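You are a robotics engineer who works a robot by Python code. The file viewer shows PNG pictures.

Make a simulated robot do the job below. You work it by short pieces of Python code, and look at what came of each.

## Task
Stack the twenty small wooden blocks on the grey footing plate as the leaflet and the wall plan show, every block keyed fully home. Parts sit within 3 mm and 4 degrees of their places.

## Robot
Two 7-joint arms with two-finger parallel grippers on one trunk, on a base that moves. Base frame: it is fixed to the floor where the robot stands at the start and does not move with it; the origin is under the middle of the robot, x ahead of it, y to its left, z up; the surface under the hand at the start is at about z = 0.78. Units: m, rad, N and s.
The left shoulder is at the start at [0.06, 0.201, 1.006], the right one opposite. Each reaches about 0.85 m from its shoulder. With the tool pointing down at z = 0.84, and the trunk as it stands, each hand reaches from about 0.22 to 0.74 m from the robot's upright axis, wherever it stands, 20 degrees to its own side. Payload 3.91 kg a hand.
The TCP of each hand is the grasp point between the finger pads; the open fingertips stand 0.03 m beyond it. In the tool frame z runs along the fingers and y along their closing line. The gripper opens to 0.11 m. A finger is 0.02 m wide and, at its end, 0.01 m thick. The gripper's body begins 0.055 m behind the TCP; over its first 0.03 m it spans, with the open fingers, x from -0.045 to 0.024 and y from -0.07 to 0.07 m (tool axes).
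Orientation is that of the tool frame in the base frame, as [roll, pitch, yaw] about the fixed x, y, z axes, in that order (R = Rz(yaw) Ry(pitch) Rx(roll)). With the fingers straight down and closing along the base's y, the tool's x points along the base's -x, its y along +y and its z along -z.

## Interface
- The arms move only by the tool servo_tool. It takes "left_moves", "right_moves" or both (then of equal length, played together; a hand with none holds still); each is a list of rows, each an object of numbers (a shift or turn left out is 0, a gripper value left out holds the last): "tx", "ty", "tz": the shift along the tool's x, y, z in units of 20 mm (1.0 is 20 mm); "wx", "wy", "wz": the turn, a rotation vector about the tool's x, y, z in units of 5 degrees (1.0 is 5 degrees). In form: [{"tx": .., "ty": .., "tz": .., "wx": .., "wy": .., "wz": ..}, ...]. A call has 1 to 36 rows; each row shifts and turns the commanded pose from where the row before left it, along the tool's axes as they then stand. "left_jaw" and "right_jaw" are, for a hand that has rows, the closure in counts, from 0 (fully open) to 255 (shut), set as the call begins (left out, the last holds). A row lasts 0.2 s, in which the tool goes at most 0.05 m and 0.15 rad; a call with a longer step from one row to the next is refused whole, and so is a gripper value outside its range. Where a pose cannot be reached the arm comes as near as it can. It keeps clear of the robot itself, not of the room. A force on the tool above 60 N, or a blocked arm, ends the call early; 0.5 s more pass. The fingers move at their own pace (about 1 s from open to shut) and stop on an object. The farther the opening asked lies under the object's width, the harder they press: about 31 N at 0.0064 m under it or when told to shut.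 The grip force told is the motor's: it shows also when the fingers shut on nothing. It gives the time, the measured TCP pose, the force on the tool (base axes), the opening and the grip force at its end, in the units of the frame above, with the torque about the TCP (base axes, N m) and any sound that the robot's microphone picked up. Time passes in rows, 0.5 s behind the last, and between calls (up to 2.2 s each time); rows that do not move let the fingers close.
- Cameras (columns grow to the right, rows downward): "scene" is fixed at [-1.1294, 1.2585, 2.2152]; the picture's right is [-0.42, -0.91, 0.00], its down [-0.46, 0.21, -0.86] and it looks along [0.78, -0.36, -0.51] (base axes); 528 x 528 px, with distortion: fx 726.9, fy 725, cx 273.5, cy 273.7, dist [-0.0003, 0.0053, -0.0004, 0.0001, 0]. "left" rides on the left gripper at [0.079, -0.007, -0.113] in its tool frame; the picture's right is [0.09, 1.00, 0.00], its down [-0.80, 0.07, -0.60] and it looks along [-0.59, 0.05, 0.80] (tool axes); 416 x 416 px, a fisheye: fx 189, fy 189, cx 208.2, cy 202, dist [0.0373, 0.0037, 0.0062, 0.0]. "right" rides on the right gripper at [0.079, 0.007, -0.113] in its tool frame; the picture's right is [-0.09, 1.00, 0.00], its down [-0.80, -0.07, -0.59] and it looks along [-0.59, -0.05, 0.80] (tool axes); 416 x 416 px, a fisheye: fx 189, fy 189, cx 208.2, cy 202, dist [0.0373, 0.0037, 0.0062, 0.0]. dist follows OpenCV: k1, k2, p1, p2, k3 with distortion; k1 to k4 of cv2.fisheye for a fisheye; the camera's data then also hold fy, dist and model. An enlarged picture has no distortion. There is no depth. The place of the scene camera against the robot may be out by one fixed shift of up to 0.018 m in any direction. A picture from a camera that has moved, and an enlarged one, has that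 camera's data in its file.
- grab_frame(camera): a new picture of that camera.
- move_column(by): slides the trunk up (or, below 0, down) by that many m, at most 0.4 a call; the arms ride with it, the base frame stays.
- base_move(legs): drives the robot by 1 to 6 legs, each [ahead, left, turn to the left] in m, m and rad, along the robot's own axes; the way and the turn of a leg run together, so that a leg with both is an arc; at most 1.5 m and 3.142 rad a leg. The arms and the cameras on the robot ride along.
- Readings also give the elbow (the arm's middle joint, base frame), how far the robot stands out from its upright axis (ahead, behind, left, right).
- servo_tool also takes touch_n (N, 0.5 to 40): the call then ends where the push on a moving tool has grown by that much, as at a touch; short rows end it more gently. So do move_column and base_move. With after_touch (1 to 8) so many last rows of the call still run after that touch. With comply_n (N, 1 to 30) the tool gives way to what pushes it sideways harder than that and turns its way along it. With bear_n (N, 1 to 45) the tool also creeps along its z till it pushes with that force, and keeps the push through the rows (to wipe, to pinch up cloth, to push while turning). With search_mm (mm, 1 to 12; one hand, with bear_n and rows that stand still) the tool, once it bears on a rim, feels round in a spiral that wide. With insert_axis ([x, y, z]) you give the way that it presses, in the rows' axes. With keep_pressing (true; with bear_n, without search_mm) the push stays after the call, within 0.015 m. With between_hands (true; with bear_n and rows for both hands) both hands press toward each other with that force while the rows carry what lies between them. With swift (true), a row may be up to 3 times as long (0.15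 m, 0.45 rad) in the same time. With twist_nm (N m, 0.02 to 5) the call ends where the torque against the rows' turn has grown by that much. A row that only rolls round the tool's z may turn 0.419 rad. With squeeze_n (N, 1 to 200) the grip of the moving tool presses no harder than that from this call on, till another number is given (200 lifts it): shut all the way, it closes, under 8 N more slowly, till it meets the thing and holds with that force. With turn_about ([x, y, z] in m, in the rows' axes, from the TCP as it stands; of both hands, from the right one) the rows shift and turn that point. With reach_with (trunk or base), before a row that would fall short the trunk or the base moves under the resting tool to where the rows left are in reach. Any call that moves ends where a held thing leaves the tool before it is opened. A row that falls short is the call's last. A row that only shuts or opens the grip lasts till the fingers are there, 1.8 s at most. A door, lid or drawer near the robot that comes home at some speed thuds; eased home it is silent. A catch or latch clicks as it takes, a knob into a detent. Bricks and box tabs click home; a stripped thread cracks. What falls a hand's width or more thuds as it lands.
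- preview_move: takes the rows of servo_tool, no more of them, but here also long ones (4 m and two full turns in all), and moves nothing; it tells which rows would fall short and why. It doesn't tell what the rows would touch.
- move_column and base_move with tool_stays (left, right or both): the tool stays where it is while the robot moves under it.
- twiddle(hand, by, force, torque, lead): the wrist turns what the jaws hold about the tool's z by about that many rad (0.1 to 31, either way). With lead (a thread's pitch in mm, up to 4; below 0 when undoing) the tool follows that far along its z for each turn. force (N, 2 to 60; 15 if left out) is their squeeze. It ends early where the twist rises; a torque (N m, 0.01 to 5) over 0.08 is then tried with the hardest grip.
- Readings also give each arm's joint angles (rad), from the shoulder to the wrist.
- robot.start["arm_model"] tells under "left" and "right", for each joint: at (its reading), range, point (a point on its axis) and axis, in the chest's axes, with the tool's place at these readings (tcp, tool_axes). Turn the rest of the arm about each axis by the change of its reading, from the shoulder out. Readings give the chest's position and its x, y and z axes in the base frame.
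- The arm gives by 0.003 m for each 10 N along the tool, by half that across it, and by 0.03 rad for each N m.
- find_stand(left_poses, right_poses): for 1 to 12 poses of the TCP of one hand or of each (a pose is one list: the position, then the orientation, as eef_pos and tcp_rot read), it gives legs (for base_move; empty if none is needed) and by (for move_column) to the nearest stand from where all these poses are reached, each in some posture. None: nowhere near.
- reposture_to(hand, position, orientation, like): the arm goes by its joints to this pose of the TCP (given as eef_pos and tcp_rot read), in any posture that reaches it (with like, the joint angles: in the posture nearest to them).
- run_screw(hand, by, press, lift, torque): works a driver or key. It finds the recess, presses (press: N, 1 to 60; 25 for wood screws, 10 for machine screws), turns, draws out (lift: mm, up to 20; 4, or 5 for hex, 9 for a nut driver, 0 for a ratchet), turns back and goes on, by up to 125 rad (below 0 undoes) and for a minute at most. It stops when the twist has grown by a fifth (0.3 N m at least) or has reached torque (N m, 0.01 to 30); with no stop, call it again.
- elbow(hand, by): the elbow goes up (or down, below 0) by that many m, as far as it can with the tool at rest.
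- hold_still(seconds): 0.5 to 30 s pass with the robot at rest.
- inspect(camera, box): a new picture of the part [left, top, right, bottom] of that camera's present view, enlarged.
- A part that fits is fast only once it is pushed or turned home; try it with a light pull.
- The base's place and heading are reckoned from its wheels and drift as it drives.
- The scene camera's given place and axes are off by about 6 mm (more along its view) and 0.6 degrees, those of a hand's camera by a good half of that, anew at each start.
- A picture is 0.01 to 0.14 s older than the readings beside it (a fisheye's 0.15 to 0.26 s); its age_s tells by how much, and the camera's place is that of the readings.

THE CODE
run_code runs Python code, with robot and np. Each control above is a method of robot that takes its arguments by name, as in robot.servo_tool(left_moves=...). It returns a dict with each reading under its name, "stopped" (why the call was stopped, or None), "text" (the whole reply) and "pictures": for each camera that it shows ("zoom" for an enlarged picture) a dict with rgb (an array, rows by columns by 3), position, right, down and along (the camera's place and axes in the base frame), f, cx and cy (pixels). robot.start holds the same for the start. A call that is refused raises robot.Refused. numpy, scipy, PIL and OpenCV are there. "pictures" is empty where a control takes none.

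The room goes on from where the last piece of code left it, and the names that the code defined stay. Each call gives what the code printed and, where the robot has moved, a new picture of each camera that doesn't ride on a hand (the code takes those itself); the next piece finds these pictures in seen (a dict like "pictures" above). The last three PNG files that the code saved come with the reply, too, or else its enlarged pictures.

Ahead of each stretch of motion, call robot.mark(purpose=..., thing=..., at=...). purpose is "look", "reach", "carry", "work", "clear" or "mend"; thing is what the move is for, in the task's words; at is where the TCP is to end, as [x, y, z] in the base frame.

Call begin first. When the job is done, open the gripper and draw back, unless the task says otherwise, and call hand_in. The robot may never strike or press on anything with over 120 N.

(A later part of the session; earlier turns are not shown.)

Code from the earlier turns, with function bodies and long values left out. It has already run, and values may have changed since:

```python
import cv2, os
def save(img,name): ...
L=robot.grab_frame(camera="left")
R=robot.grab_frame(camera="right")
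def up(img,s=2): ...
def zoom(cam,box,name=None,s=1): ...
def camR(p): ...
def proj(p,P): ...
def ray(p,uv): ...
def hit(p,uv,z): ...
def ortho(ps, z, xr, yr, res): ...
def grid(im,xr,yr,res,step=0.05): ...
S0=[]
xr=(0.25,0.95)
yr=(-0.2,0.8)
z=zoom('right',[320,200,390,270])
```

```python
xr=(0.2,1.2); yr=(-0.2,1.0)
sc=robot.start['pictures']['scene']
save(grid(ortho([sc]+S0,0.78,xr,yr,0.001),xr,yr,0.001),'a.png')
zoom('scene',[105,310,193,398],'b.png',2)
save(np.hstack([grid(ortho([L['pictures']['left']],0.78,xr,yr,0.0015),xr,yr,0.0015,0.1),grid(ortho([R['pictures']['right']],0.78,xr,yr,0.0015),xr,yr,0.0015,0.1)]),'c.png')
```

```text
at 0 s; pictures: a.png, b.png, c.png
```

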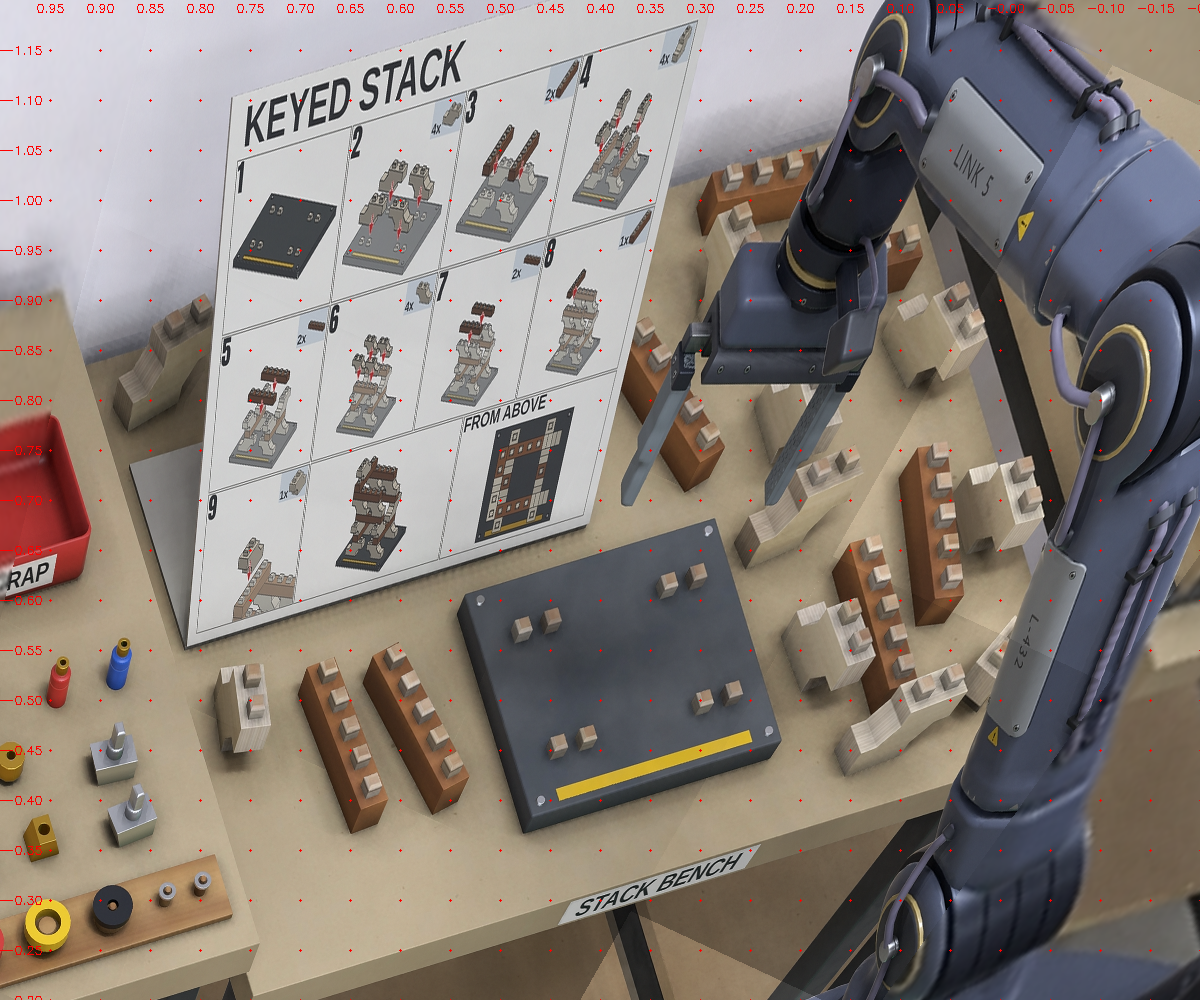

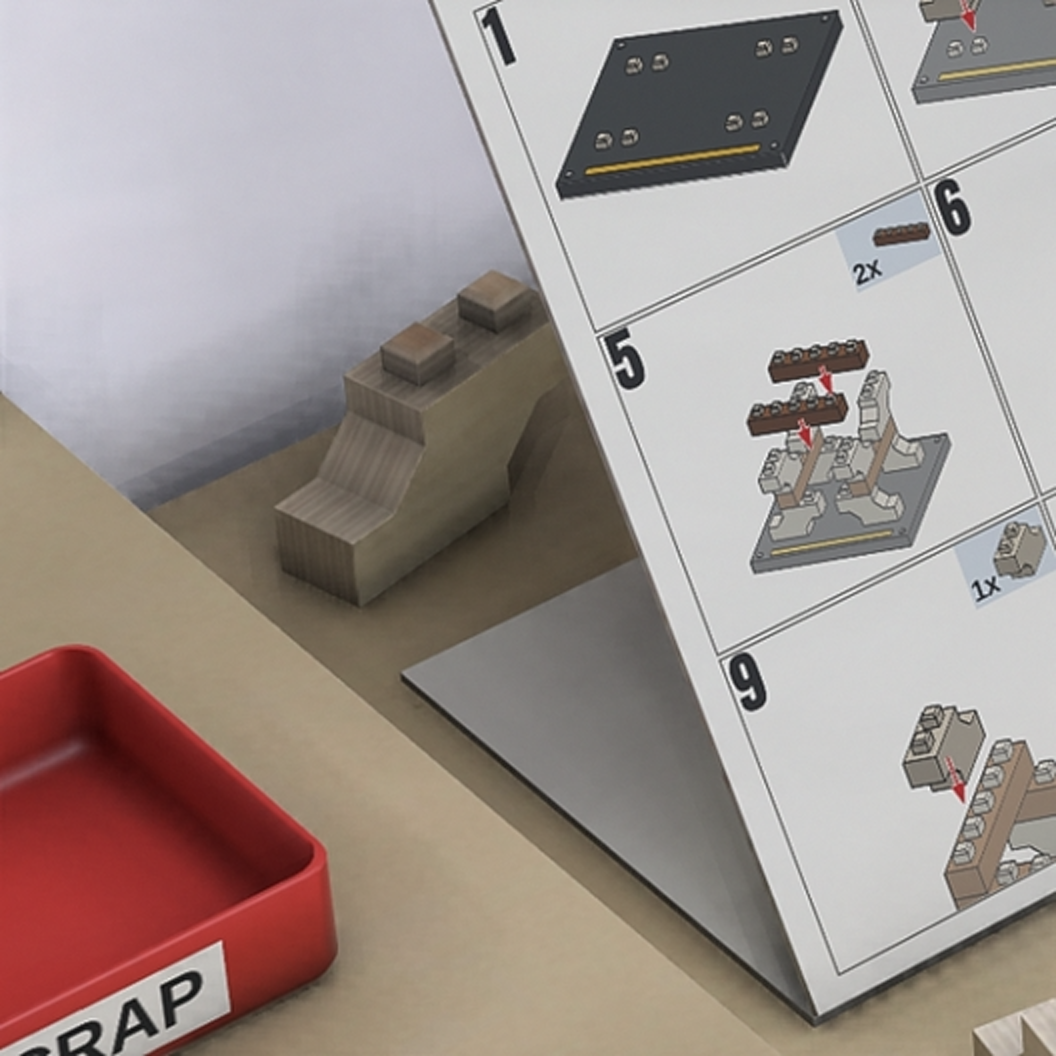

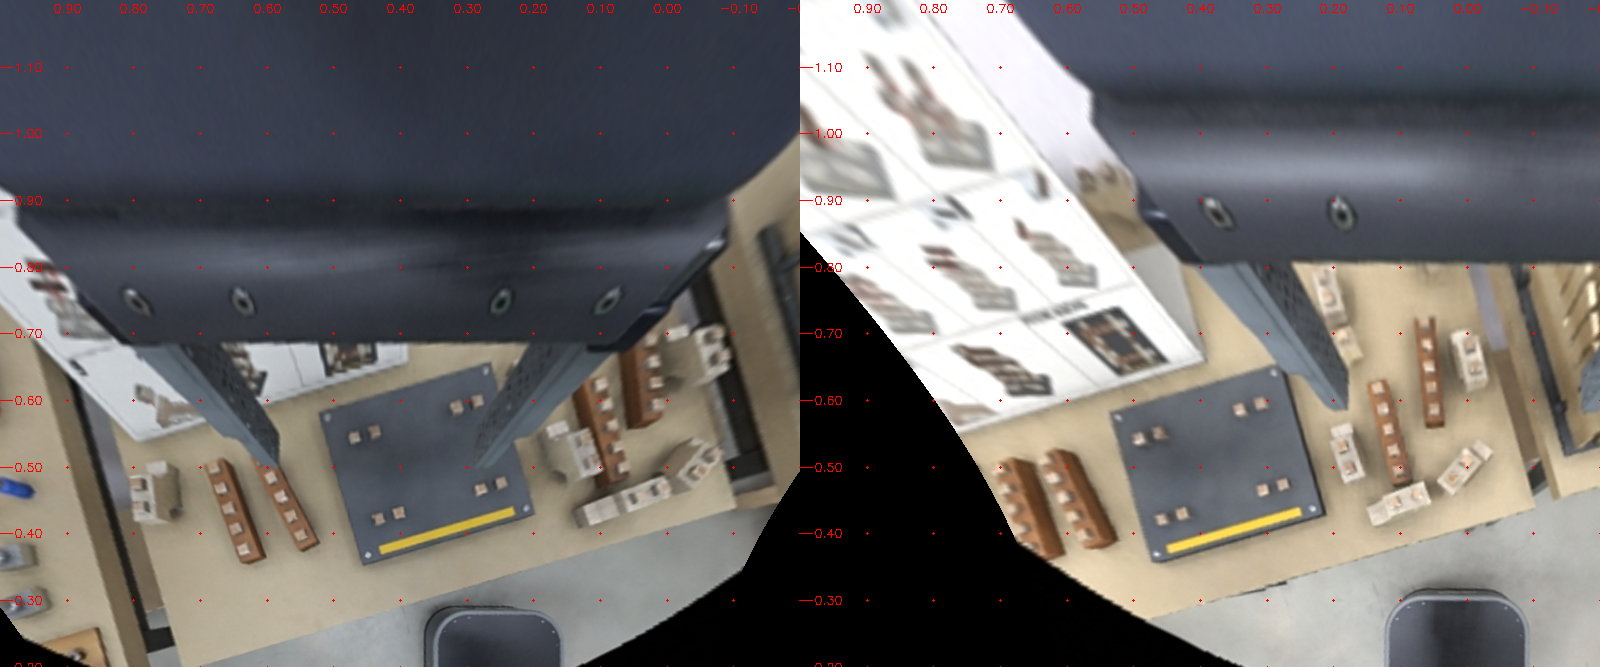

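```python
zoom('scene',[300,300,528,528],'a.png',2)
zoom('scene',[130,328,330,528],'b.png',2)
zoom('right',[120,0,300,130],'c.png',2)
```

```text
at 0 s; pictures: a.png, b.png, c.png
```

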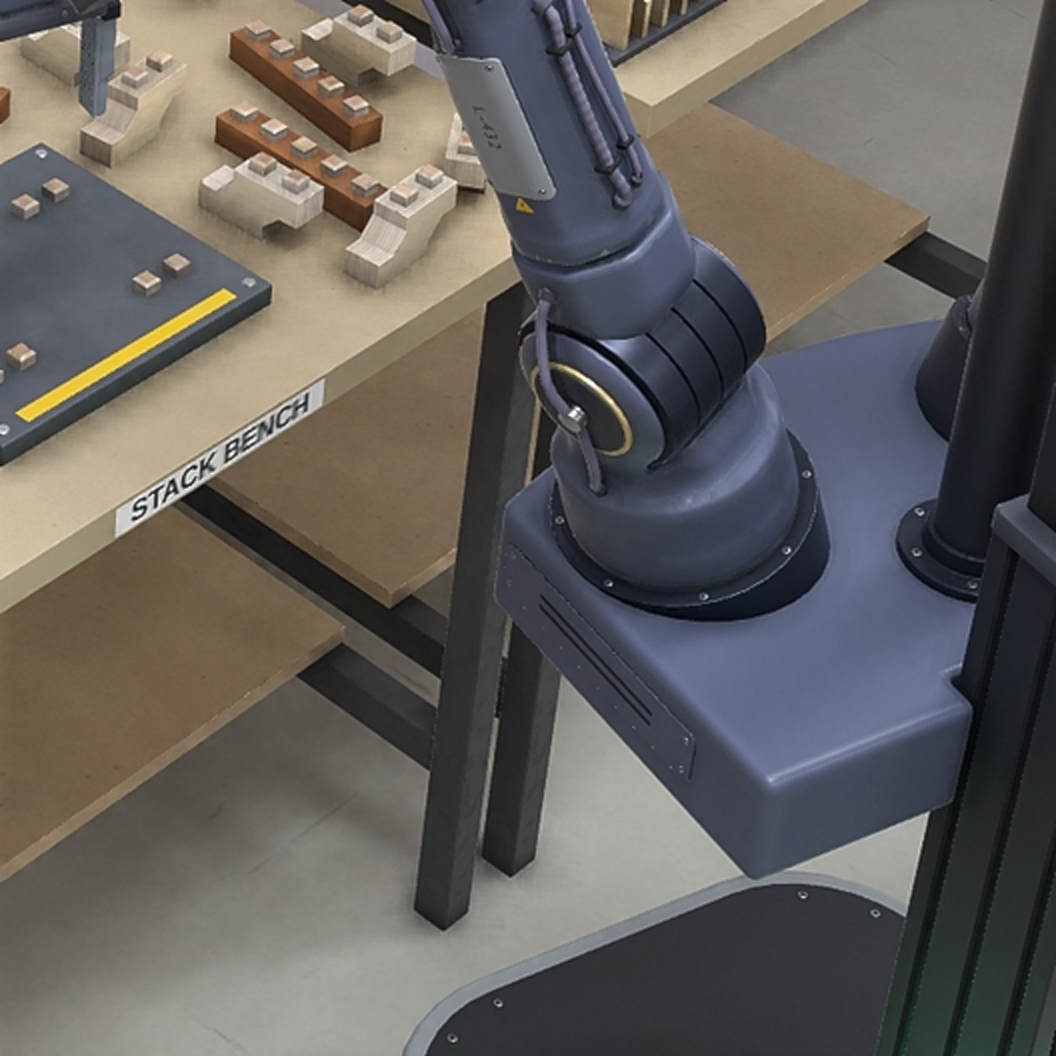

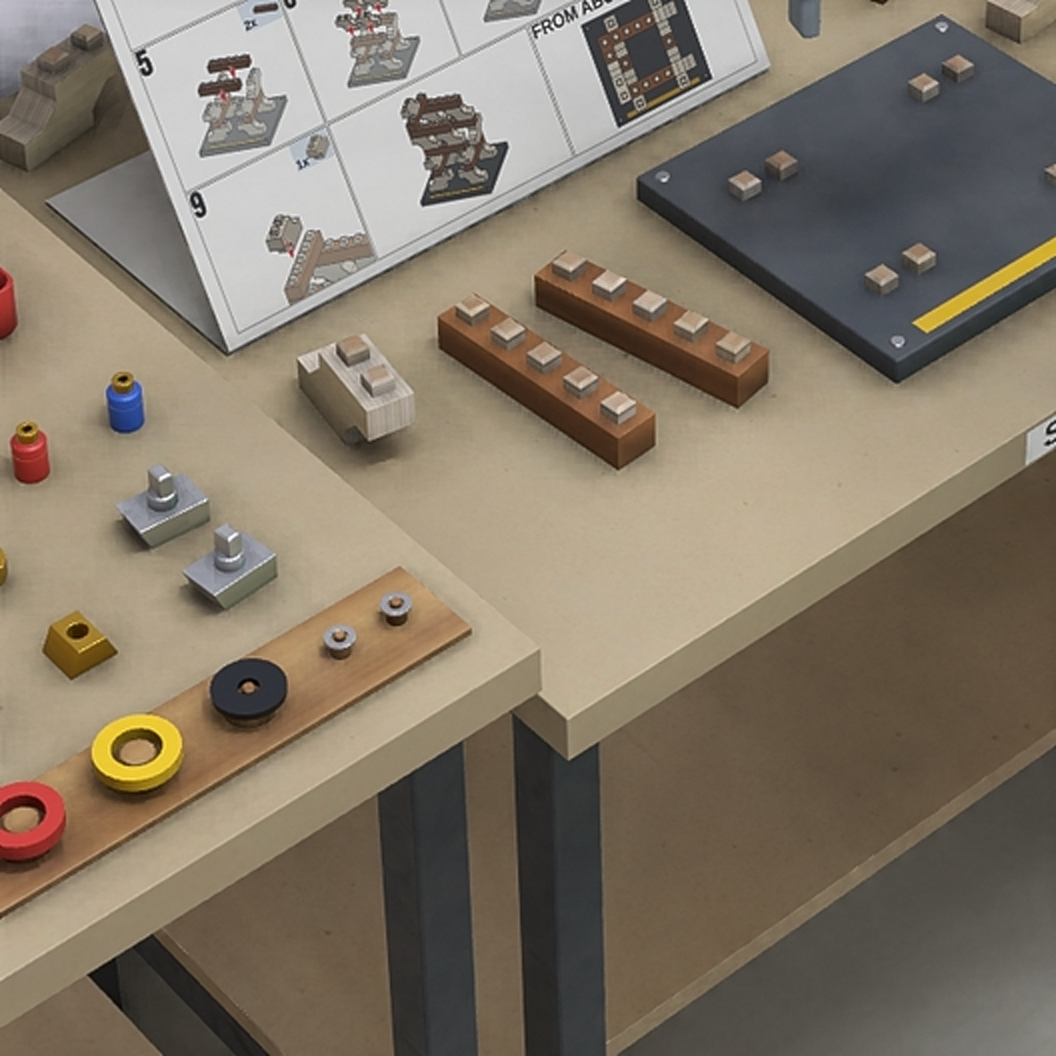

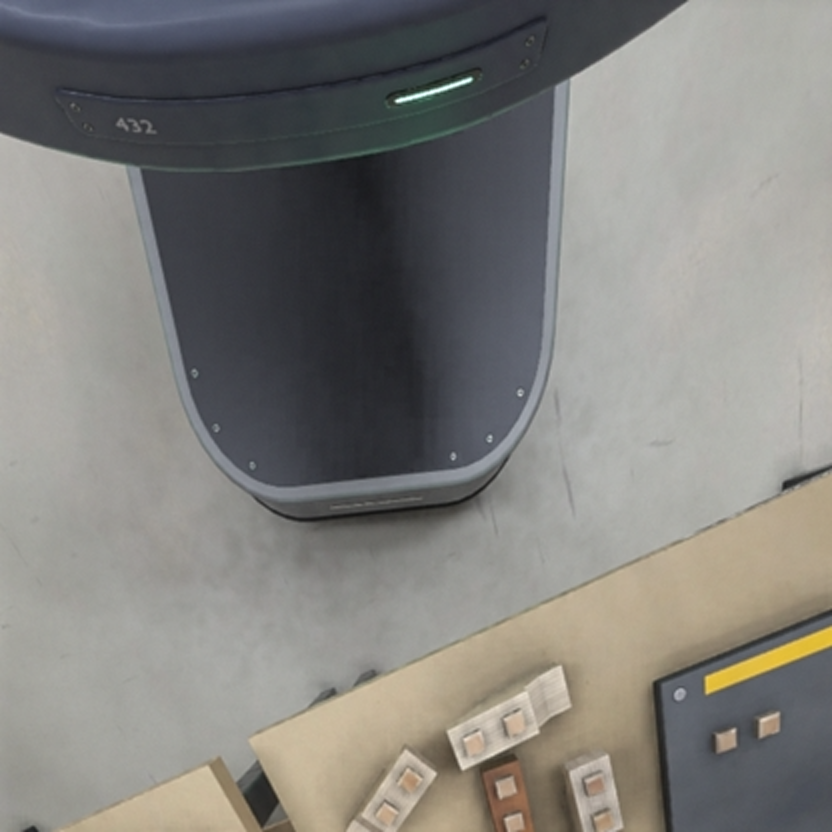

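```python
def px(uv,s=2): return (np.asarray(uv,float)+0.5)/s-0.5
def tri(obs):
    A=np.zeros((3,3)); b=np.zeros(3); rs=[]
    for p,uv in obs:
        d=ray(p,uv)[0]; o=np.asarray(p['position']); M=np.eye(3)-np.outer(d,d); A+=M; b+=M@o; rs.append((M,o))
    X=np.linalg.solve(A,b); return X, max(np.linalg.norm(M@(X-o)) for M,o in rs)
np.set_printoptions(precision=4,suppress=True,linewidth=160)
zA=zoom('scene',[300,300,528,528]); zB=zoom('scene',[130,328,330,528]); zC=zoom('right',[120,0,300,130])
for a,c in [((452,1038),(489,438)),((498,1002),(453,456)),((802,894),(252,466)),((875,913),(216,428))]:
    print('base',tri([(zA,px(a)),(zC,px(c))]))
print('screw',tri([(zA,px((249,283))),(zC,px((680,695)))]))
print('leg foot',hit(zA,px([(443,930),(415,912),(468,912),(513,877)]),0))
for z in (0.2,0.25,0.3): print(z,'shelf',hit(zA,px([(343,628),(0,865)]),z), 'bar',hit(zA,px([(437,707),(430,768)]),z))
print('table', hit(zB,px([(569,718),(1024,432)]),0.78), hit(zC,px([(250,737),(830,477)]),0.78))
zD=zoom('right',[320,200,390,270]); zE=zoom('scene',[195,262,283,350]); zF=zoom('scene',[130,255,285,400])
print('leaf frame top right',tri([(zD,px((506,637))),(zE,px((628,54)))]))
print('leaf frame bot right',tri([(zD,px((133,16))),(zE,px((941,931)))]))
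print('leaf top right',tri([(zD,px((527,737))),(zF,(396,24))]))
print('leaf foot', hit(zD,px([(83,283),(243,248),(103,5)]),0.78))
print('brk behind', hit(zD,px([(160,304),(137,312)]),0.78), hit(zD,px([(190,403),(255,390)]),0.825), 'wall', hit(zD,px([(300,357)]),0.78))
```

```text
base (array([0.2078, 0.1654, 0.2516]), np.float64(0.013527514490561436))
base (array([0.2205, 0.1175, 0.2536]), np.float64(0.013359579837844056))
base (array([ 0.2072, -0.1481,  0.2623]), np.float64(0.014233171422086579))
base (array([ 0.1688, -0.1849,  0.264 ]), np.float64(0.01374306249812579))
screw (array([0.4459, 0.2368, 0.7905]), np.float64(0.010133301992299006))
leg foot [[ 0.4881 -0.0188  0.    ]
 [ 0.5149 -0.008   0.    ]
 [ 0.4959 -0.0491  0.    ]
 [ 0.5126 -0.1062  0.    ]]
0.2 shelf [[ 0.6606 -0.0097  0.2   ]
 [ 0.5451  0.3774  0.2   ]] bar [[ 0.5468 -0.0311  0.2   ]
 [ 0.4906  0.0122  0.2   ]]
0.25 shelf [[0.6162 0.0217 0.25  ]
 [0.5036 0.3993 0.25  ]] bar [[0.5052 0.0009 0.25  ]
 [0.4504 0.0431 0.25  ]]
0.3 shelf [[0.5717 0.0532 0.3   ]
 [0.462  0.4212 0.3   ]] bar [[0.4636 0.0329 0.3   ]
 [0.4102 0.0741 0.3   ]]
table [[0.2053 0.746  0.78  ]
 [0.3004 0.4309 0.78  ]] [[ 0.4397 -0.0999  0.78  ]
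 [ 0.3258  0.3001  0.78  ]]
leaf frame top right (array([0.806 , 0.4567, 1.0086]), np.float64(0.0029504784003193084))
leaf frame bot right (array([0.6758, 0.4174, 0.7789]), np.float64(0.007362988506463374))
leaf top right (array([0.8253, 0.4522, 1.0342]), np.float64(0.0017381198027683427))
leaf foot [[0.8416 0.4463 0.78  ]
 [0.8221 0.5233 0.78  ]
 [0.6595 0.3943 0.78  ]]
brk behind [[0.8622 0.4951 0.78  ]
 [0.8677 0.4846 0.78  ]] [[0.8929 0.4943 0.825 ]
 [0.8849 0.525  0.825 ]] wall [[0.9145 0.5935 0.78  ]]
at 0 s; pictures: 037_zoom.png, 038_zoom.png, 039_zoom.png
```

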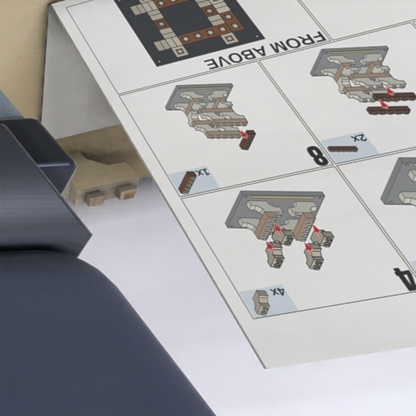

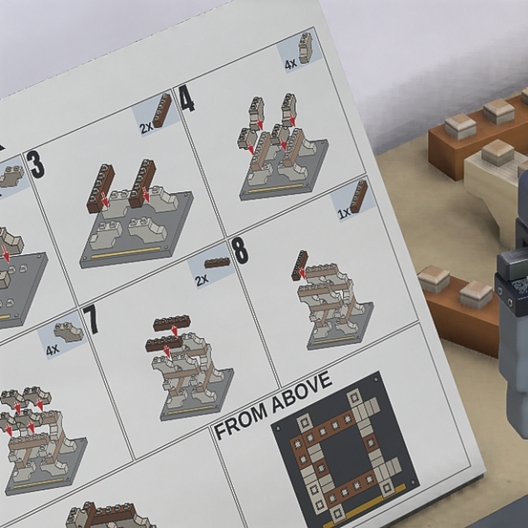

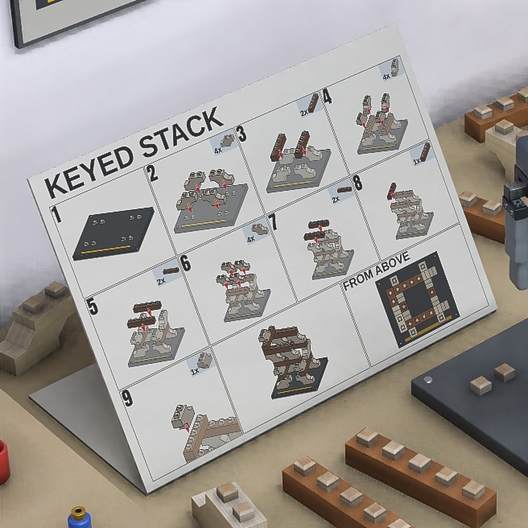

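```python
def zoom_at(cam,p0,P,half):
    # enlarge around world point P, half-size in m
    uv=proj(p0,P); d=np.linalg.norm(np.asarray(P)-p0['position']); h=max(half/d*p0['f'], (416 if cam!='scene' else 528)/12)
    n=416 if cam!='scene' else 528
    b=np.array([uv[0]-h,uv[1]-h,uv[0]+h,uv[1]+h]); 
    for k in (0,1):
        if b[k]<0: b[k+2]-=b[k]; b[k]=0
        if b[k+2]>n: b[k]-=b[k+2]-n; b[k+2]=n
    return zoom(cam,np.clip(b,0,n))
L0=L['pictures']['left']; R0=R['pictures']['right']
z1=zoom_at('right',R0,[0.46,0.1,0.8],0.06); save(up(z1['rgb'],2.5),'a.png')
z2=zoom_at('left',L0,[0.46,0.75,0.8],0.06); save(up(z2['rgb'],2.5),'b.png')
z3=zoom_at('left',L0,[0.43,0.42,0.8],0.06); save(up(z3['rgb'],2.5),'c.png')
for z in (z1,z2,z3): print(z['f'],z['cx'],z['cy'])
```

```text
875.2 20.4 640.7
665.5 -351.4 357.1
983.4 281.8 569.5
at 0 s; pictures: a.png, b.png, c.png
```

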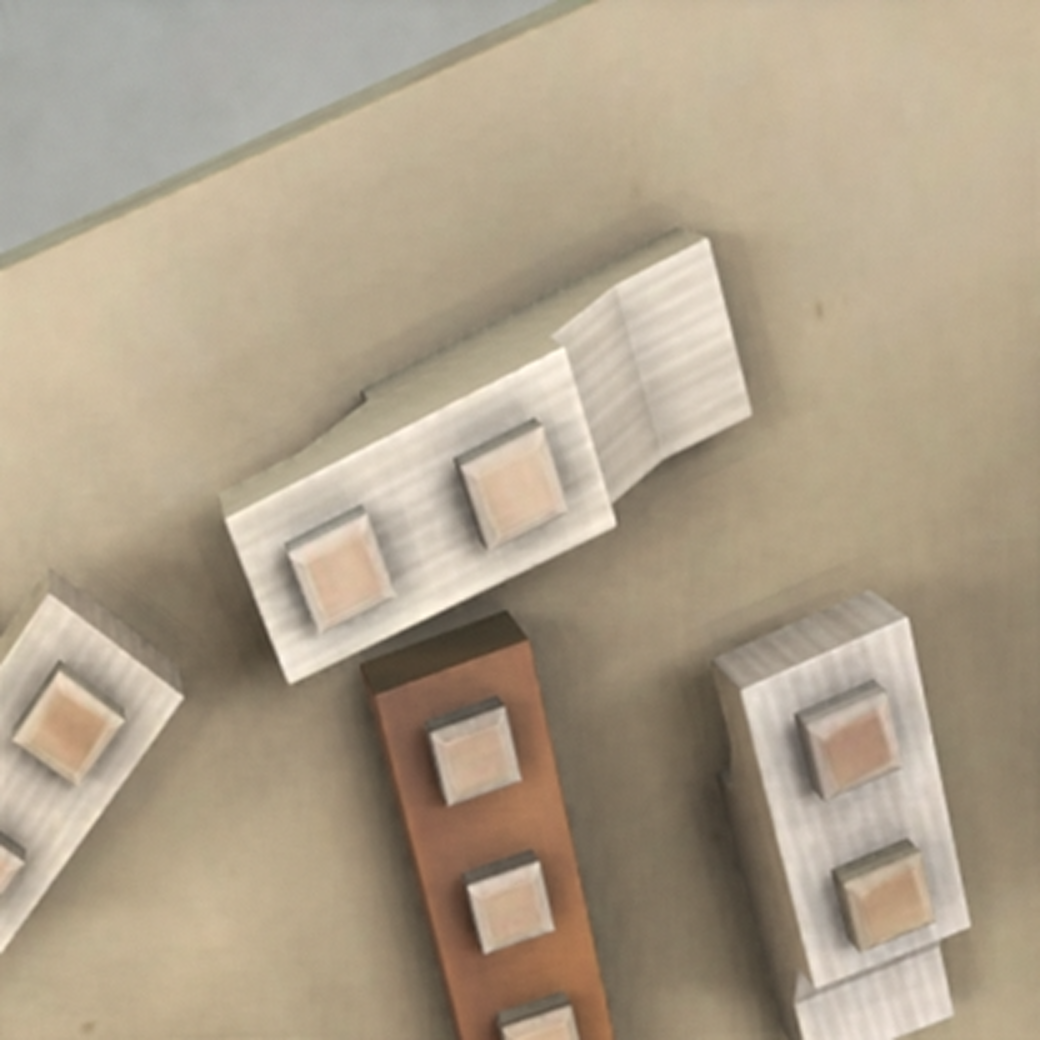

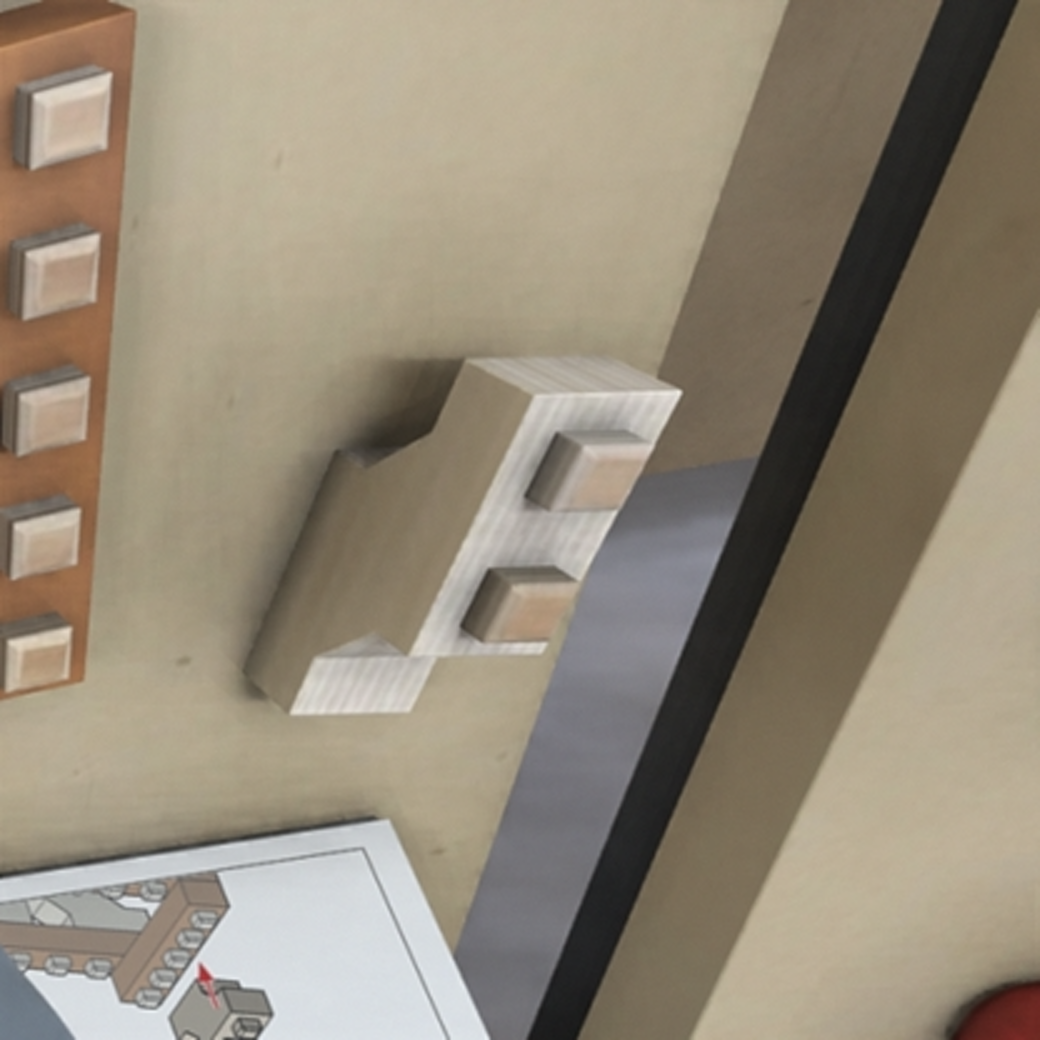

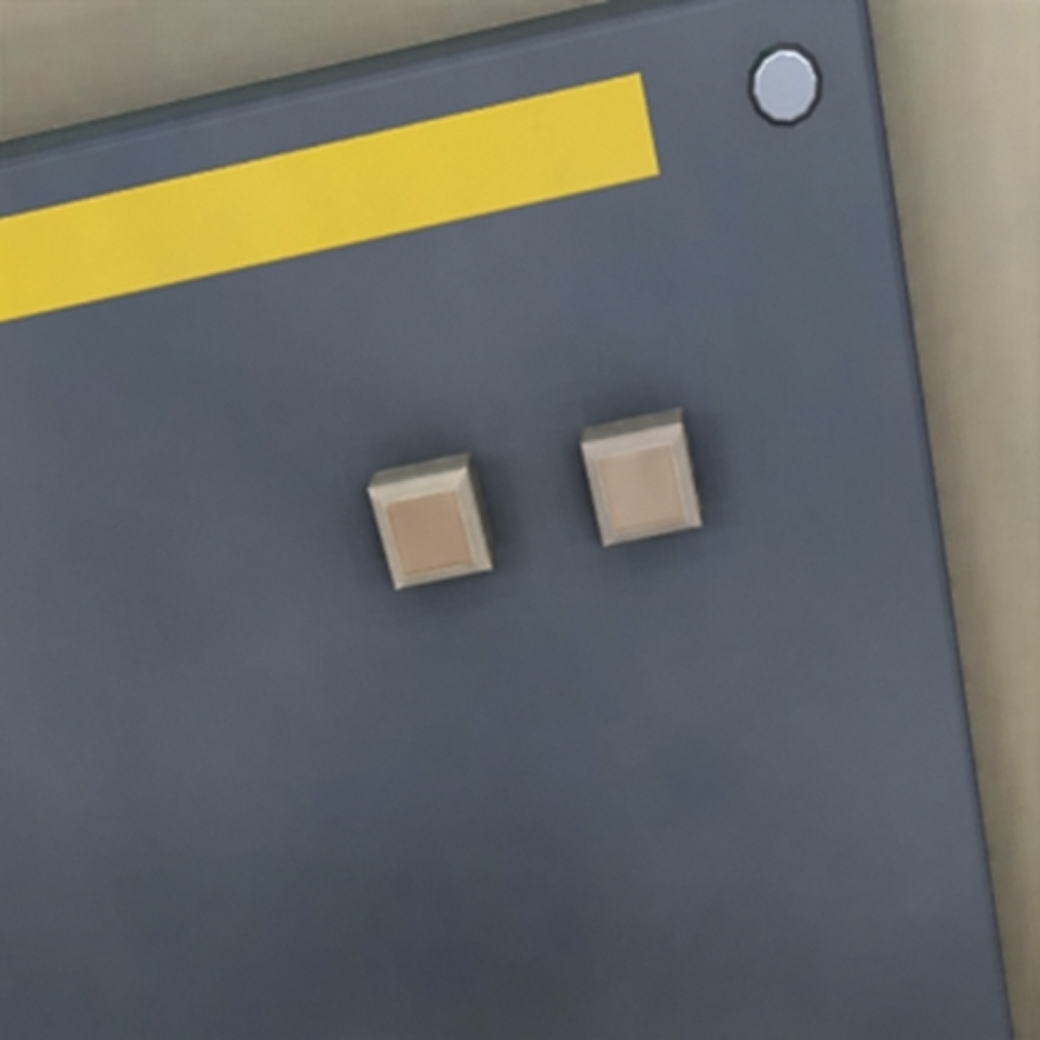

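```python
zS=zoom('scene',[325,275,413,363])
def onplane(p,uv,P0,n):
    d=ray(p,uv); o=np.asarray(p['position']); t=((np.asarray(P0)-o)@n)/(d@n); return o+d*t[:,None]
zt=0.778
b=hit(zS,px([(590,1003),(676,1048),(805,955)]),zt); e=(b[2]-b[1]); print('w',np.linalg.norm(b[0]-b[1]),'foot',np.linalg.norm(e)); e/=np.linalg.norm(e); n=np.array([-e[1],e[0],0])
Q=onplane(zS,px([(679,992),(717,958),(752,895),(755,868),(883,770),(878,832),(842,857),(808,920)]),b[1],n)-b[1]
print(np.c_[Q@e,Q[:,2]])
b=hit(zS,px([(293,448),(607,693),(684,663)]),zt); e=b[0]-b[1]; print('beam',np.linalg.norm(e),np.linalg.norm(b[2]-b[1])); e/=np.linalg.norm(e); n=np.array([-e[1],e[0],0])
Q=onplane(zS,px([(296,383),(612,627)]),b[1],n)-b[1]; print(np.c_[Q@e,Q[:,2]])
t=hit(z1,px([(227,518),(565,348),(615,523),(290,683)],2.5),0.78+0.044); print(np.linalg.norm(np.roll(t,1,0)-t,axis=1))
t=hit(z3,px([(369,489),(468,467),(492,570),(396,589)],2.5),0.78+0.019); print(np.linalg.norm(np.roll(t,1,0)-t,axis=1), t.mean(0))
t=hit(z3,px([(386,505),(455,490),(472,559),(403,573)],2.5),0.78+0.021); print(np.linalg.norm(np.roll(t,1,0)-t,axis=1))
t=hit(z3,px([(582,444),(682,421),(701,525),(604,546)],2.5),0.78+0.019); print(np.linalg.norm(np.roll(t,1,0)-t,axis=1), t.mean(0))
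zoom('scene',[265,330,353,418],'a.png',2)
zoom('left',[90,90,250,230],'b.png',2.5)
zoom('right',[270,70,390,190],'c.png',2.5)
```

```text
w 0.028849549045822074 foot 0.05816535764772769
[[-0.0011  0.0194]
 [ 0.0155  0.0219]
 [ 0.0294  0.0355]
 [ 0.0295  0.0444]
 [ 0.0873  0.0472]
 [ 0.0881  0.0259]
 [ 0.0715  0.0261]
 [ 0.0579  0.012 ]]
beam 0.14914646211695848 0.028247343909407144
[[0.1497 0.0229]
 [0.0003 0.0227]]
[0.0291 0.0591 0.0285 0.0591]
[0.0141 0.0143 0.0144 0.0141] [0.427  0.4052 0.799 ]
[0.0095 0.01   0.0096 0.0101]
[0.0141 0.0142 0.0142 0.014 ] [0.4182 0.4344 0.799 ]
at 0 s; pictures: a.png, b.png, c.png
```

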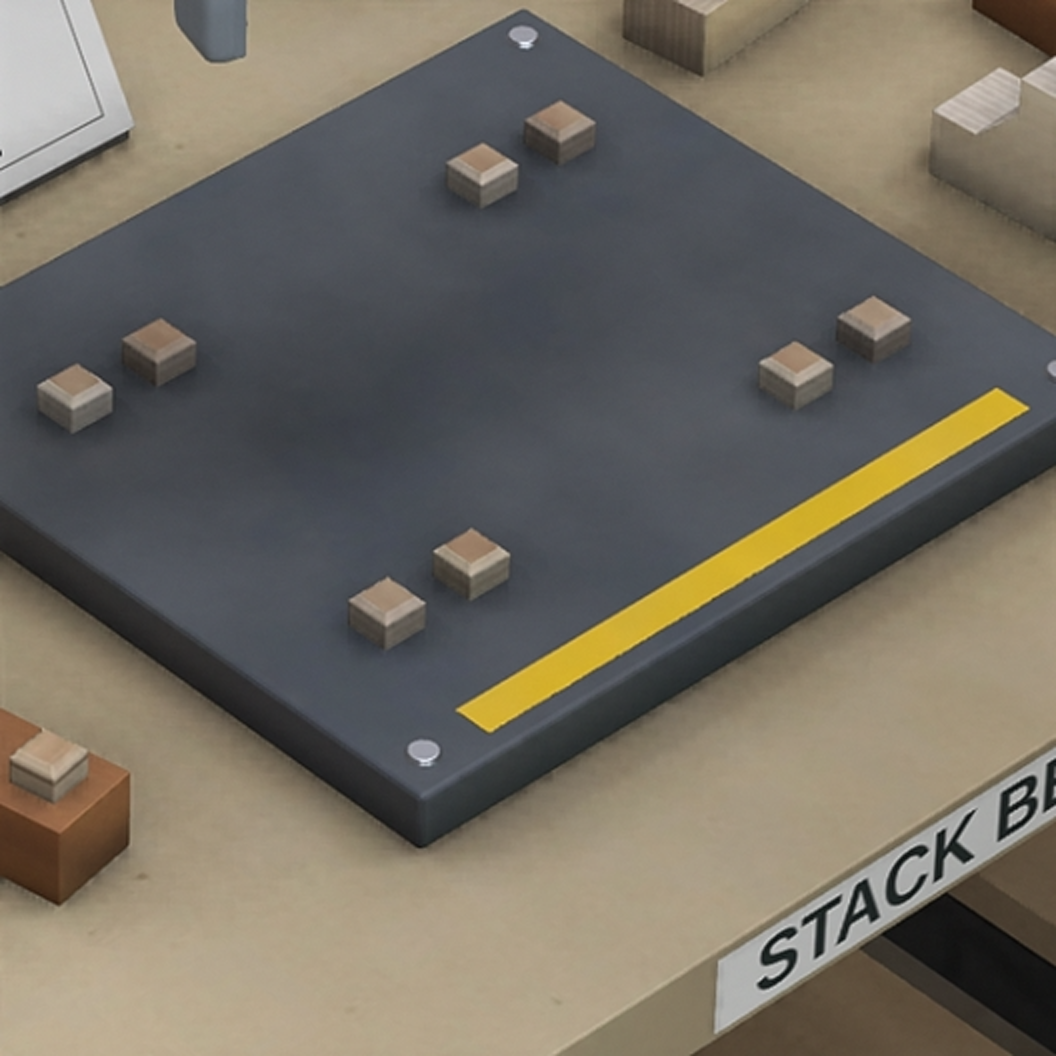

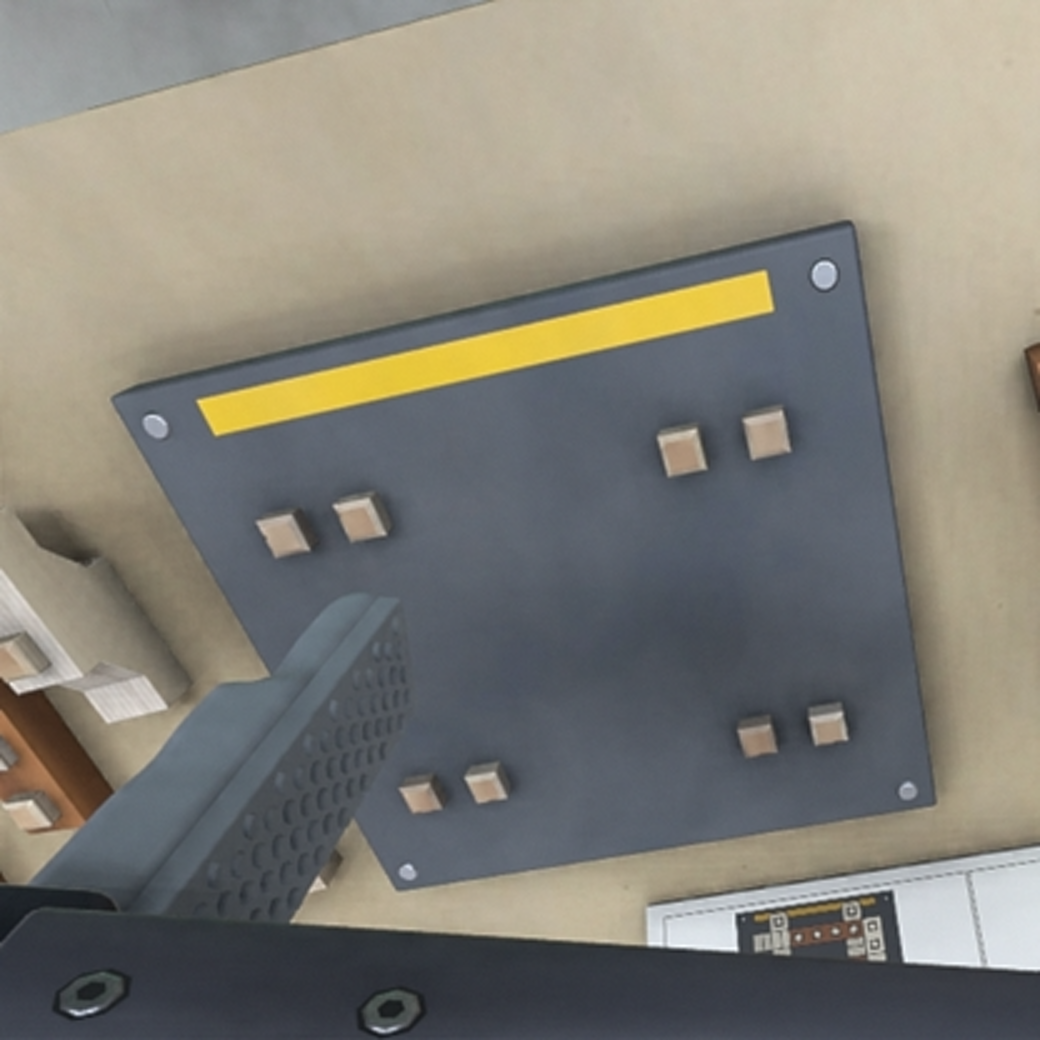

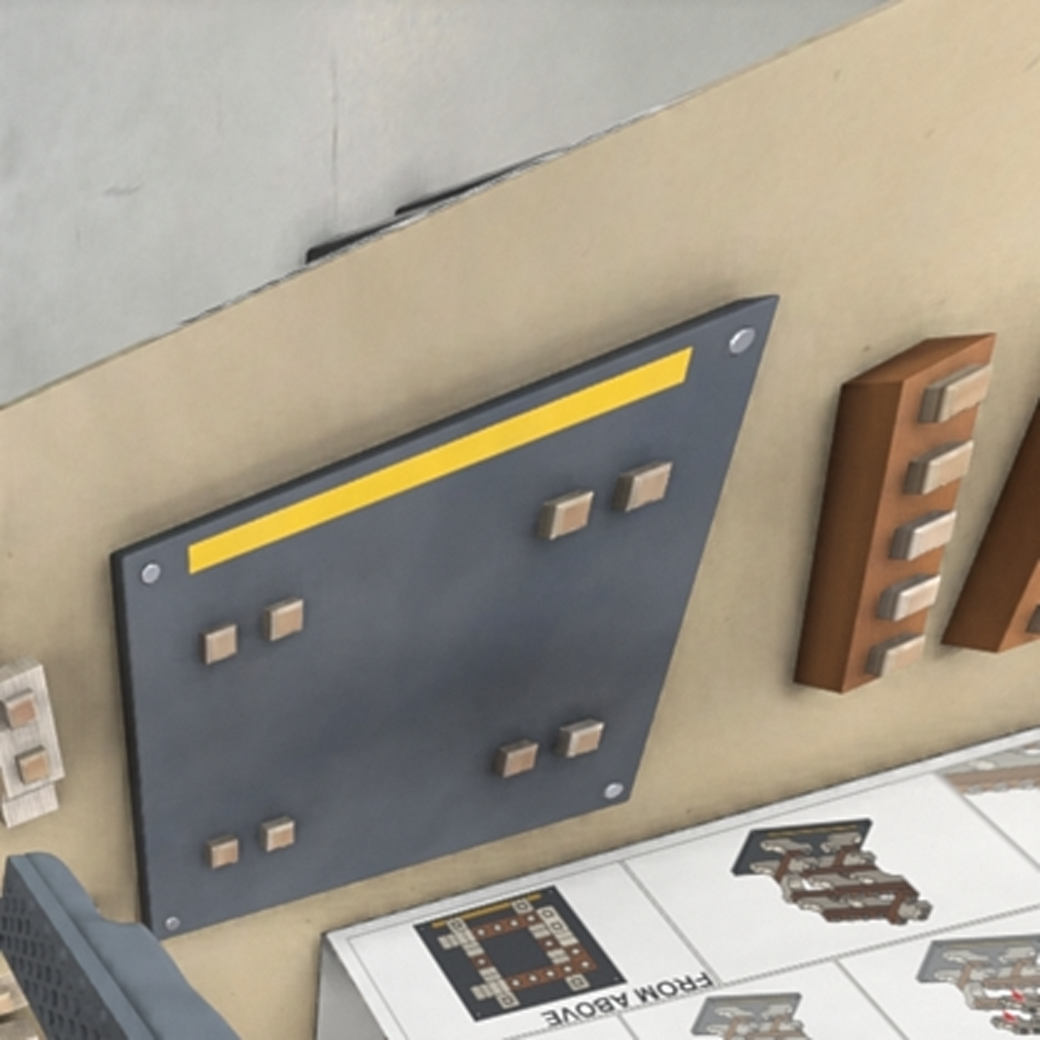

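```python
lib=r'''
import numpy as np, cv2
from scipy.optimize import least_squares
from scipy.ndimage import map_coordinates
from scipy.spatial import ConvexHull
from scipy.spatial.transform import Rotation as Rot
SH=dict(p=0.030,w=0.0285,cl=0.0006,hb=0.022,hk=0.044,sw=0.014,sh=0.007,ch=0.0022,cz=0.0022,hl=0.020,st=0.013,hp=0.015,ho=0.023,hs=0.011,hs2=0.034)
def Tm(p=(0,0,0),R=None):
    T=np.eye(4); T[:3,3]=p
    if R is not None: T[:3,:3]=R
    return T
def Rz(a): return Rot.from_euler('z',a).as_matrix()
def T4(x,y,z,yaw): return Tm((x,y,z),Rz(yaw))
def app(T,P): return np.asarray(P)@T[:3,:3].T+T[:3,3]
def inv(T): return np.linalg.inv(T)
def dT(v): return Tm(v[:3],Rot.from_rotvec(v[3:6]).as_matrix())
def yawof(T): return np.arctan2(T[1,0],T[0,0])
def loop(V): return [(V[i],V[(i+1)%len(V)]) for i in range(len(V))]
def stud(x,y,z,S):
    a=S['sw']/2; b=a-S['ch']; q=[(-1,-1),(1,-1),(1,1),(-1,1)]
    v0=[(x+i*a,y+j*a,z) for i,j in q]; v1=[(x+i*a,y+j*a,z+S['sh']) for i,j in q]; v2=[(x+i*b,y+j*b,z+S['sh']+S['cz']) for i,j in q]
    return loop(v0)+loop(v1)+loop(v2)+list(zip(v0,v1)), [np.array(v0+v1+v2)]
def prism(prof,w):
    A=[(x,-w/2,z) for x,z in prof]; B=[(x,w/2,z) for x,z in prof]
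    return loop(A)+loop(B)+list(zip(A,B)), np.array(A+B)
def model(kind,S=None):
    S=S or SH; p=S['p']; cl=S['cl']; E=[]; C=[]
    if kind=='beam':
        l=2.5*p-cl; e,c=prism([(-l,0),(l,0),(l,S['hb']),(-l,S['hb'])],S['w']); E+=e; C.append(c)
        st=[(i*p,0,S['hb']) for i in range(-2,3)]
    elif kind=='brk':   # origin under the middle cell, +x to the high end
        l=1.5*p-cl; m=0.5*p-cl; s=S['st']
        prof=[(-l,0),(m,0),(m,S['hs']),(m+s,S['ho']),(l,S['ho']),(l,S['hk']),(-m,S['hk']),(-m,S['hs2']),(-m-s,S['hl']),(-l,S['hl'])]
        e,_=prism(prof,S['w']); E+=e
        for pr in ([(-l,0),(m,0),(m,S['hl']),(-l,S['hl'])],[(-m,S['ho']),(l,S['ho']),(l,S['hk']),(-m,S['hk'])],[(-m-s,S['hl']),(m,S['hs']),(m+s,S['ho']),(-m,S['hs2'])],[(-m,0),(m,0),(m,S['hk']),(-m,S['hk'])]):
            C.append(prism(pr,S['w'])[1])
        st=[(0,0,S['hk']),(p,0,S['hk'])]
    elif kind=='plate':  # origin on top face; x to the back, y to the left
        st=[(j*p,i*p,0) for j in (-2,2) for i in (-3,-2,2,3)]
        if 'y0' in S:
            E+=loop([(S['y0'],-S['yl'],0.0003),(S['y1'],-S['yl'],0.0003),(S['y1'],S['yl'],0.0003),(S['y0'],S['yl'],0.0003)])
    for s_ in st:
        e,c=stud(*s_,S); E+=e; C+=c
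    return np.array(E,float),C
def hulls(C):
    out=[]
    for c in C:
        eq=ConvexHull(c).equations; eq=np.unique(np.round(eq,7),axis=0); out.append((eq,c.mean(0),np.linalg.norm(c-c.mean(0),axis=1).max()))
    return out
_H={}
def khull(kind):
    key=(kind,tuple(sorted(SH.items())))
    if key not in _H: _H[key]=hulls(model(kind)[1])
    return _H[key]
def boxv(x0,x1,y0,y1,z0,z1): return np.array([(x,y,z) for x in (x0,x1) for y in (y0,y1) for z in (z0,z1)],float)
def occluded(P,o,occ,eps=0.00025):
    bad=np.zeros(len(P),bool)
    for T,H in occ:
        Ti=inv(T); p=app(Ti,P); q=app(Ti,o); d=q-p; dd=(d*d).sum(1)
        for eq,c,r in H:
            t=np.clip(((c-p)*d).sum(1)/dd,0,1); near=(np.linalg.norm(p+d*t[:,None]-c,axis=1)<r)&~bad
            if not near.any(): continue
            a=p[near]@eq[:,:3].T+eq[:,3]+eps; b=d[near]@eq[:,:3].T
            with np.errstate(all='ignore'): t=-a/b
            t0=np.where(b<0,t,0).max(1); t1=np.where(b>0,t,1).min(1); par=((np.abs(b)<1e-12)&(a>0)).any(1)
            bad[np.where(near)[0][(np.maximum(t0,0)<np.minimum(t1,1))&~par]]=True
    return bad
def samples(E,step):
    idx=[];ts=[]
    for k,(a,b) in enumerate(E):
        Ln=np.linalg.norm(b-a); n=max(1,int((Ln-0.002)/step)); m=min(0.001/Ln,0.3)
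        for t in (np.arange(n)+0.5)/n: idx.append(k); ts.append(m+(1-2*m)*t)
    return np.array(idx),np.array(ts)
def pts(E,idx,ts):
    d=E[idx,1]-E[idx,0]; return E[idx,0]+d*ts[:,None], d/np.linalg.norm(d,axis=1,keepdims=True)
def fimg(p,sig):
    key='_g%.2f'%sig
    if key not in p:
        im=np.log(p['rgb'].astype(np.float32)+25); im=cv2.GaussianBlur(im,(0,0),sig)
        p[key]=(cv2.Sobel(im,cv2.CV_32F,1,0,ksize=3)/8,cv2.Sobel(im,cv2.CV_32F,0,1,ksize=3)/8)
    return p[key]
def gsample(p,sig,uv,n):
    gx,gy=fimg(p,sig); sh=uv.shape[:-1]; m=uv.reshape(sh[0],-1,2).astype(np.float32)
    a=cv2.remap(gx,m[...,0],m[...,1],cv2.INTER_LINEAR,borderValue=0).reshape(sh+(3,)); b=cv2.remap(gy,m[...,0],m[...,1],cv2.INTER_LINEAR,borderValue=0).reshape(sh+(3,))
    return np.sqrt(((a*n[...,0:1]+b*n[...,1:2])**2).mean(-1))
'''
open('lib.py','w').write(lib); exec(lib)
def camT(p):
    u,_,vt=np.linalg.svd(camR(p).T); return Tm(p['position'],u@vt)
def withT(p,T):
    q=dict(p); q['position']=T[:3,3]; q['right'],q['down'],q['along']=T[:3,0],T[:3,1],T[:3,2]; return q
CAL={'scene':np.zeros(6),'left':np.zeros(6),'right':np.zeros(6)}
pS=zoom('scene',[265,330,353,418]); pL=zoom('left',[90,90,250,230]); pR=zoom('right',[270,70,390,190])
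# stud top centres (j, y-index)
obs={'scene':(pS,2,{(-2,3):(386,593),(-2,2):(471,545),(-2,-2):(795,357),(-2,-3):(873,312),(2,3):(74,380),(2,2):(159,335),(2,-2):(482,158),(2,-3):(560,115)}),
'left':(pL,2.5,{(-2,3):(767,437),(-2,2):(682,455),(-2,-2):(356,522),(-2,-3):(280,539),(2,3):(828,730),(2,2):(757,742),(2,-2):(484,787),(2,-3):(419,799)}),
'right':(pR,2.5,{(-2,3):(650,485),(-2,2):(572,516),(-2,-2):(286,620),(-2,-3):(222,645),(2,3):(586,740),(2,2):(522,761),(2,-2):(280,836),(2,-3):(224,854)})}
sig={'scene':np.array([.01,.01,.012,.007,.007,.007]),'left':np.array([.002]*3+[.004]*3),'right':np.array([.002]*3+[.004]*3)}
def res(x):
    T=T4(*x[:4]); r=[]
    for k,c in enumerate(obs):
        p,s,o=obs[c]; v=x[5+6*k:11+6*k]; q=withT(p,camT(p)@dT(v))
        P=app(T,[(j*x[4],i*x[4],0) for j,i in o]); r+=list(((proj(q,P)-px(list(o.values()),s))/0.7).ravel()); r+=list(v/sig[c])
    return np.array(r)
s=least_squares(res,np.r_[0.5,0.36,0.8,0.28,0.03,np.zeros(18)],x_scale=0.01); print(s.x[:5],s.x[5:].reshape(3,6),s.cost, np.sqrt(np.diag(np.linalg.inv(s.jac.T@s.jac)))[:5])
for k,c in enumerate(obs): CAL[c]=s.x[5+6*k:11+6*k].copy()
plate0=s.x[:4].copy()
```

```text
[0.5007 0.3661 0.807  0.2861 0.0299] [[ 0.0036  0.001   0.0023 -0.0005  0.0095  0.003 ]
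 [ 0.0004  0.0002  0.0008 -0.0037  0.0019  0.0013]
 [-0.0004 -0.     -0.0008 -0.0006  0.0025 -0.002 ]] 6.999930478121126 [0.002  0.0019 0.0028 0.0029 0.0001]
at 0 s; pictures: 047_zoom.png, 048_zoom.png, 049_zoom.png
```

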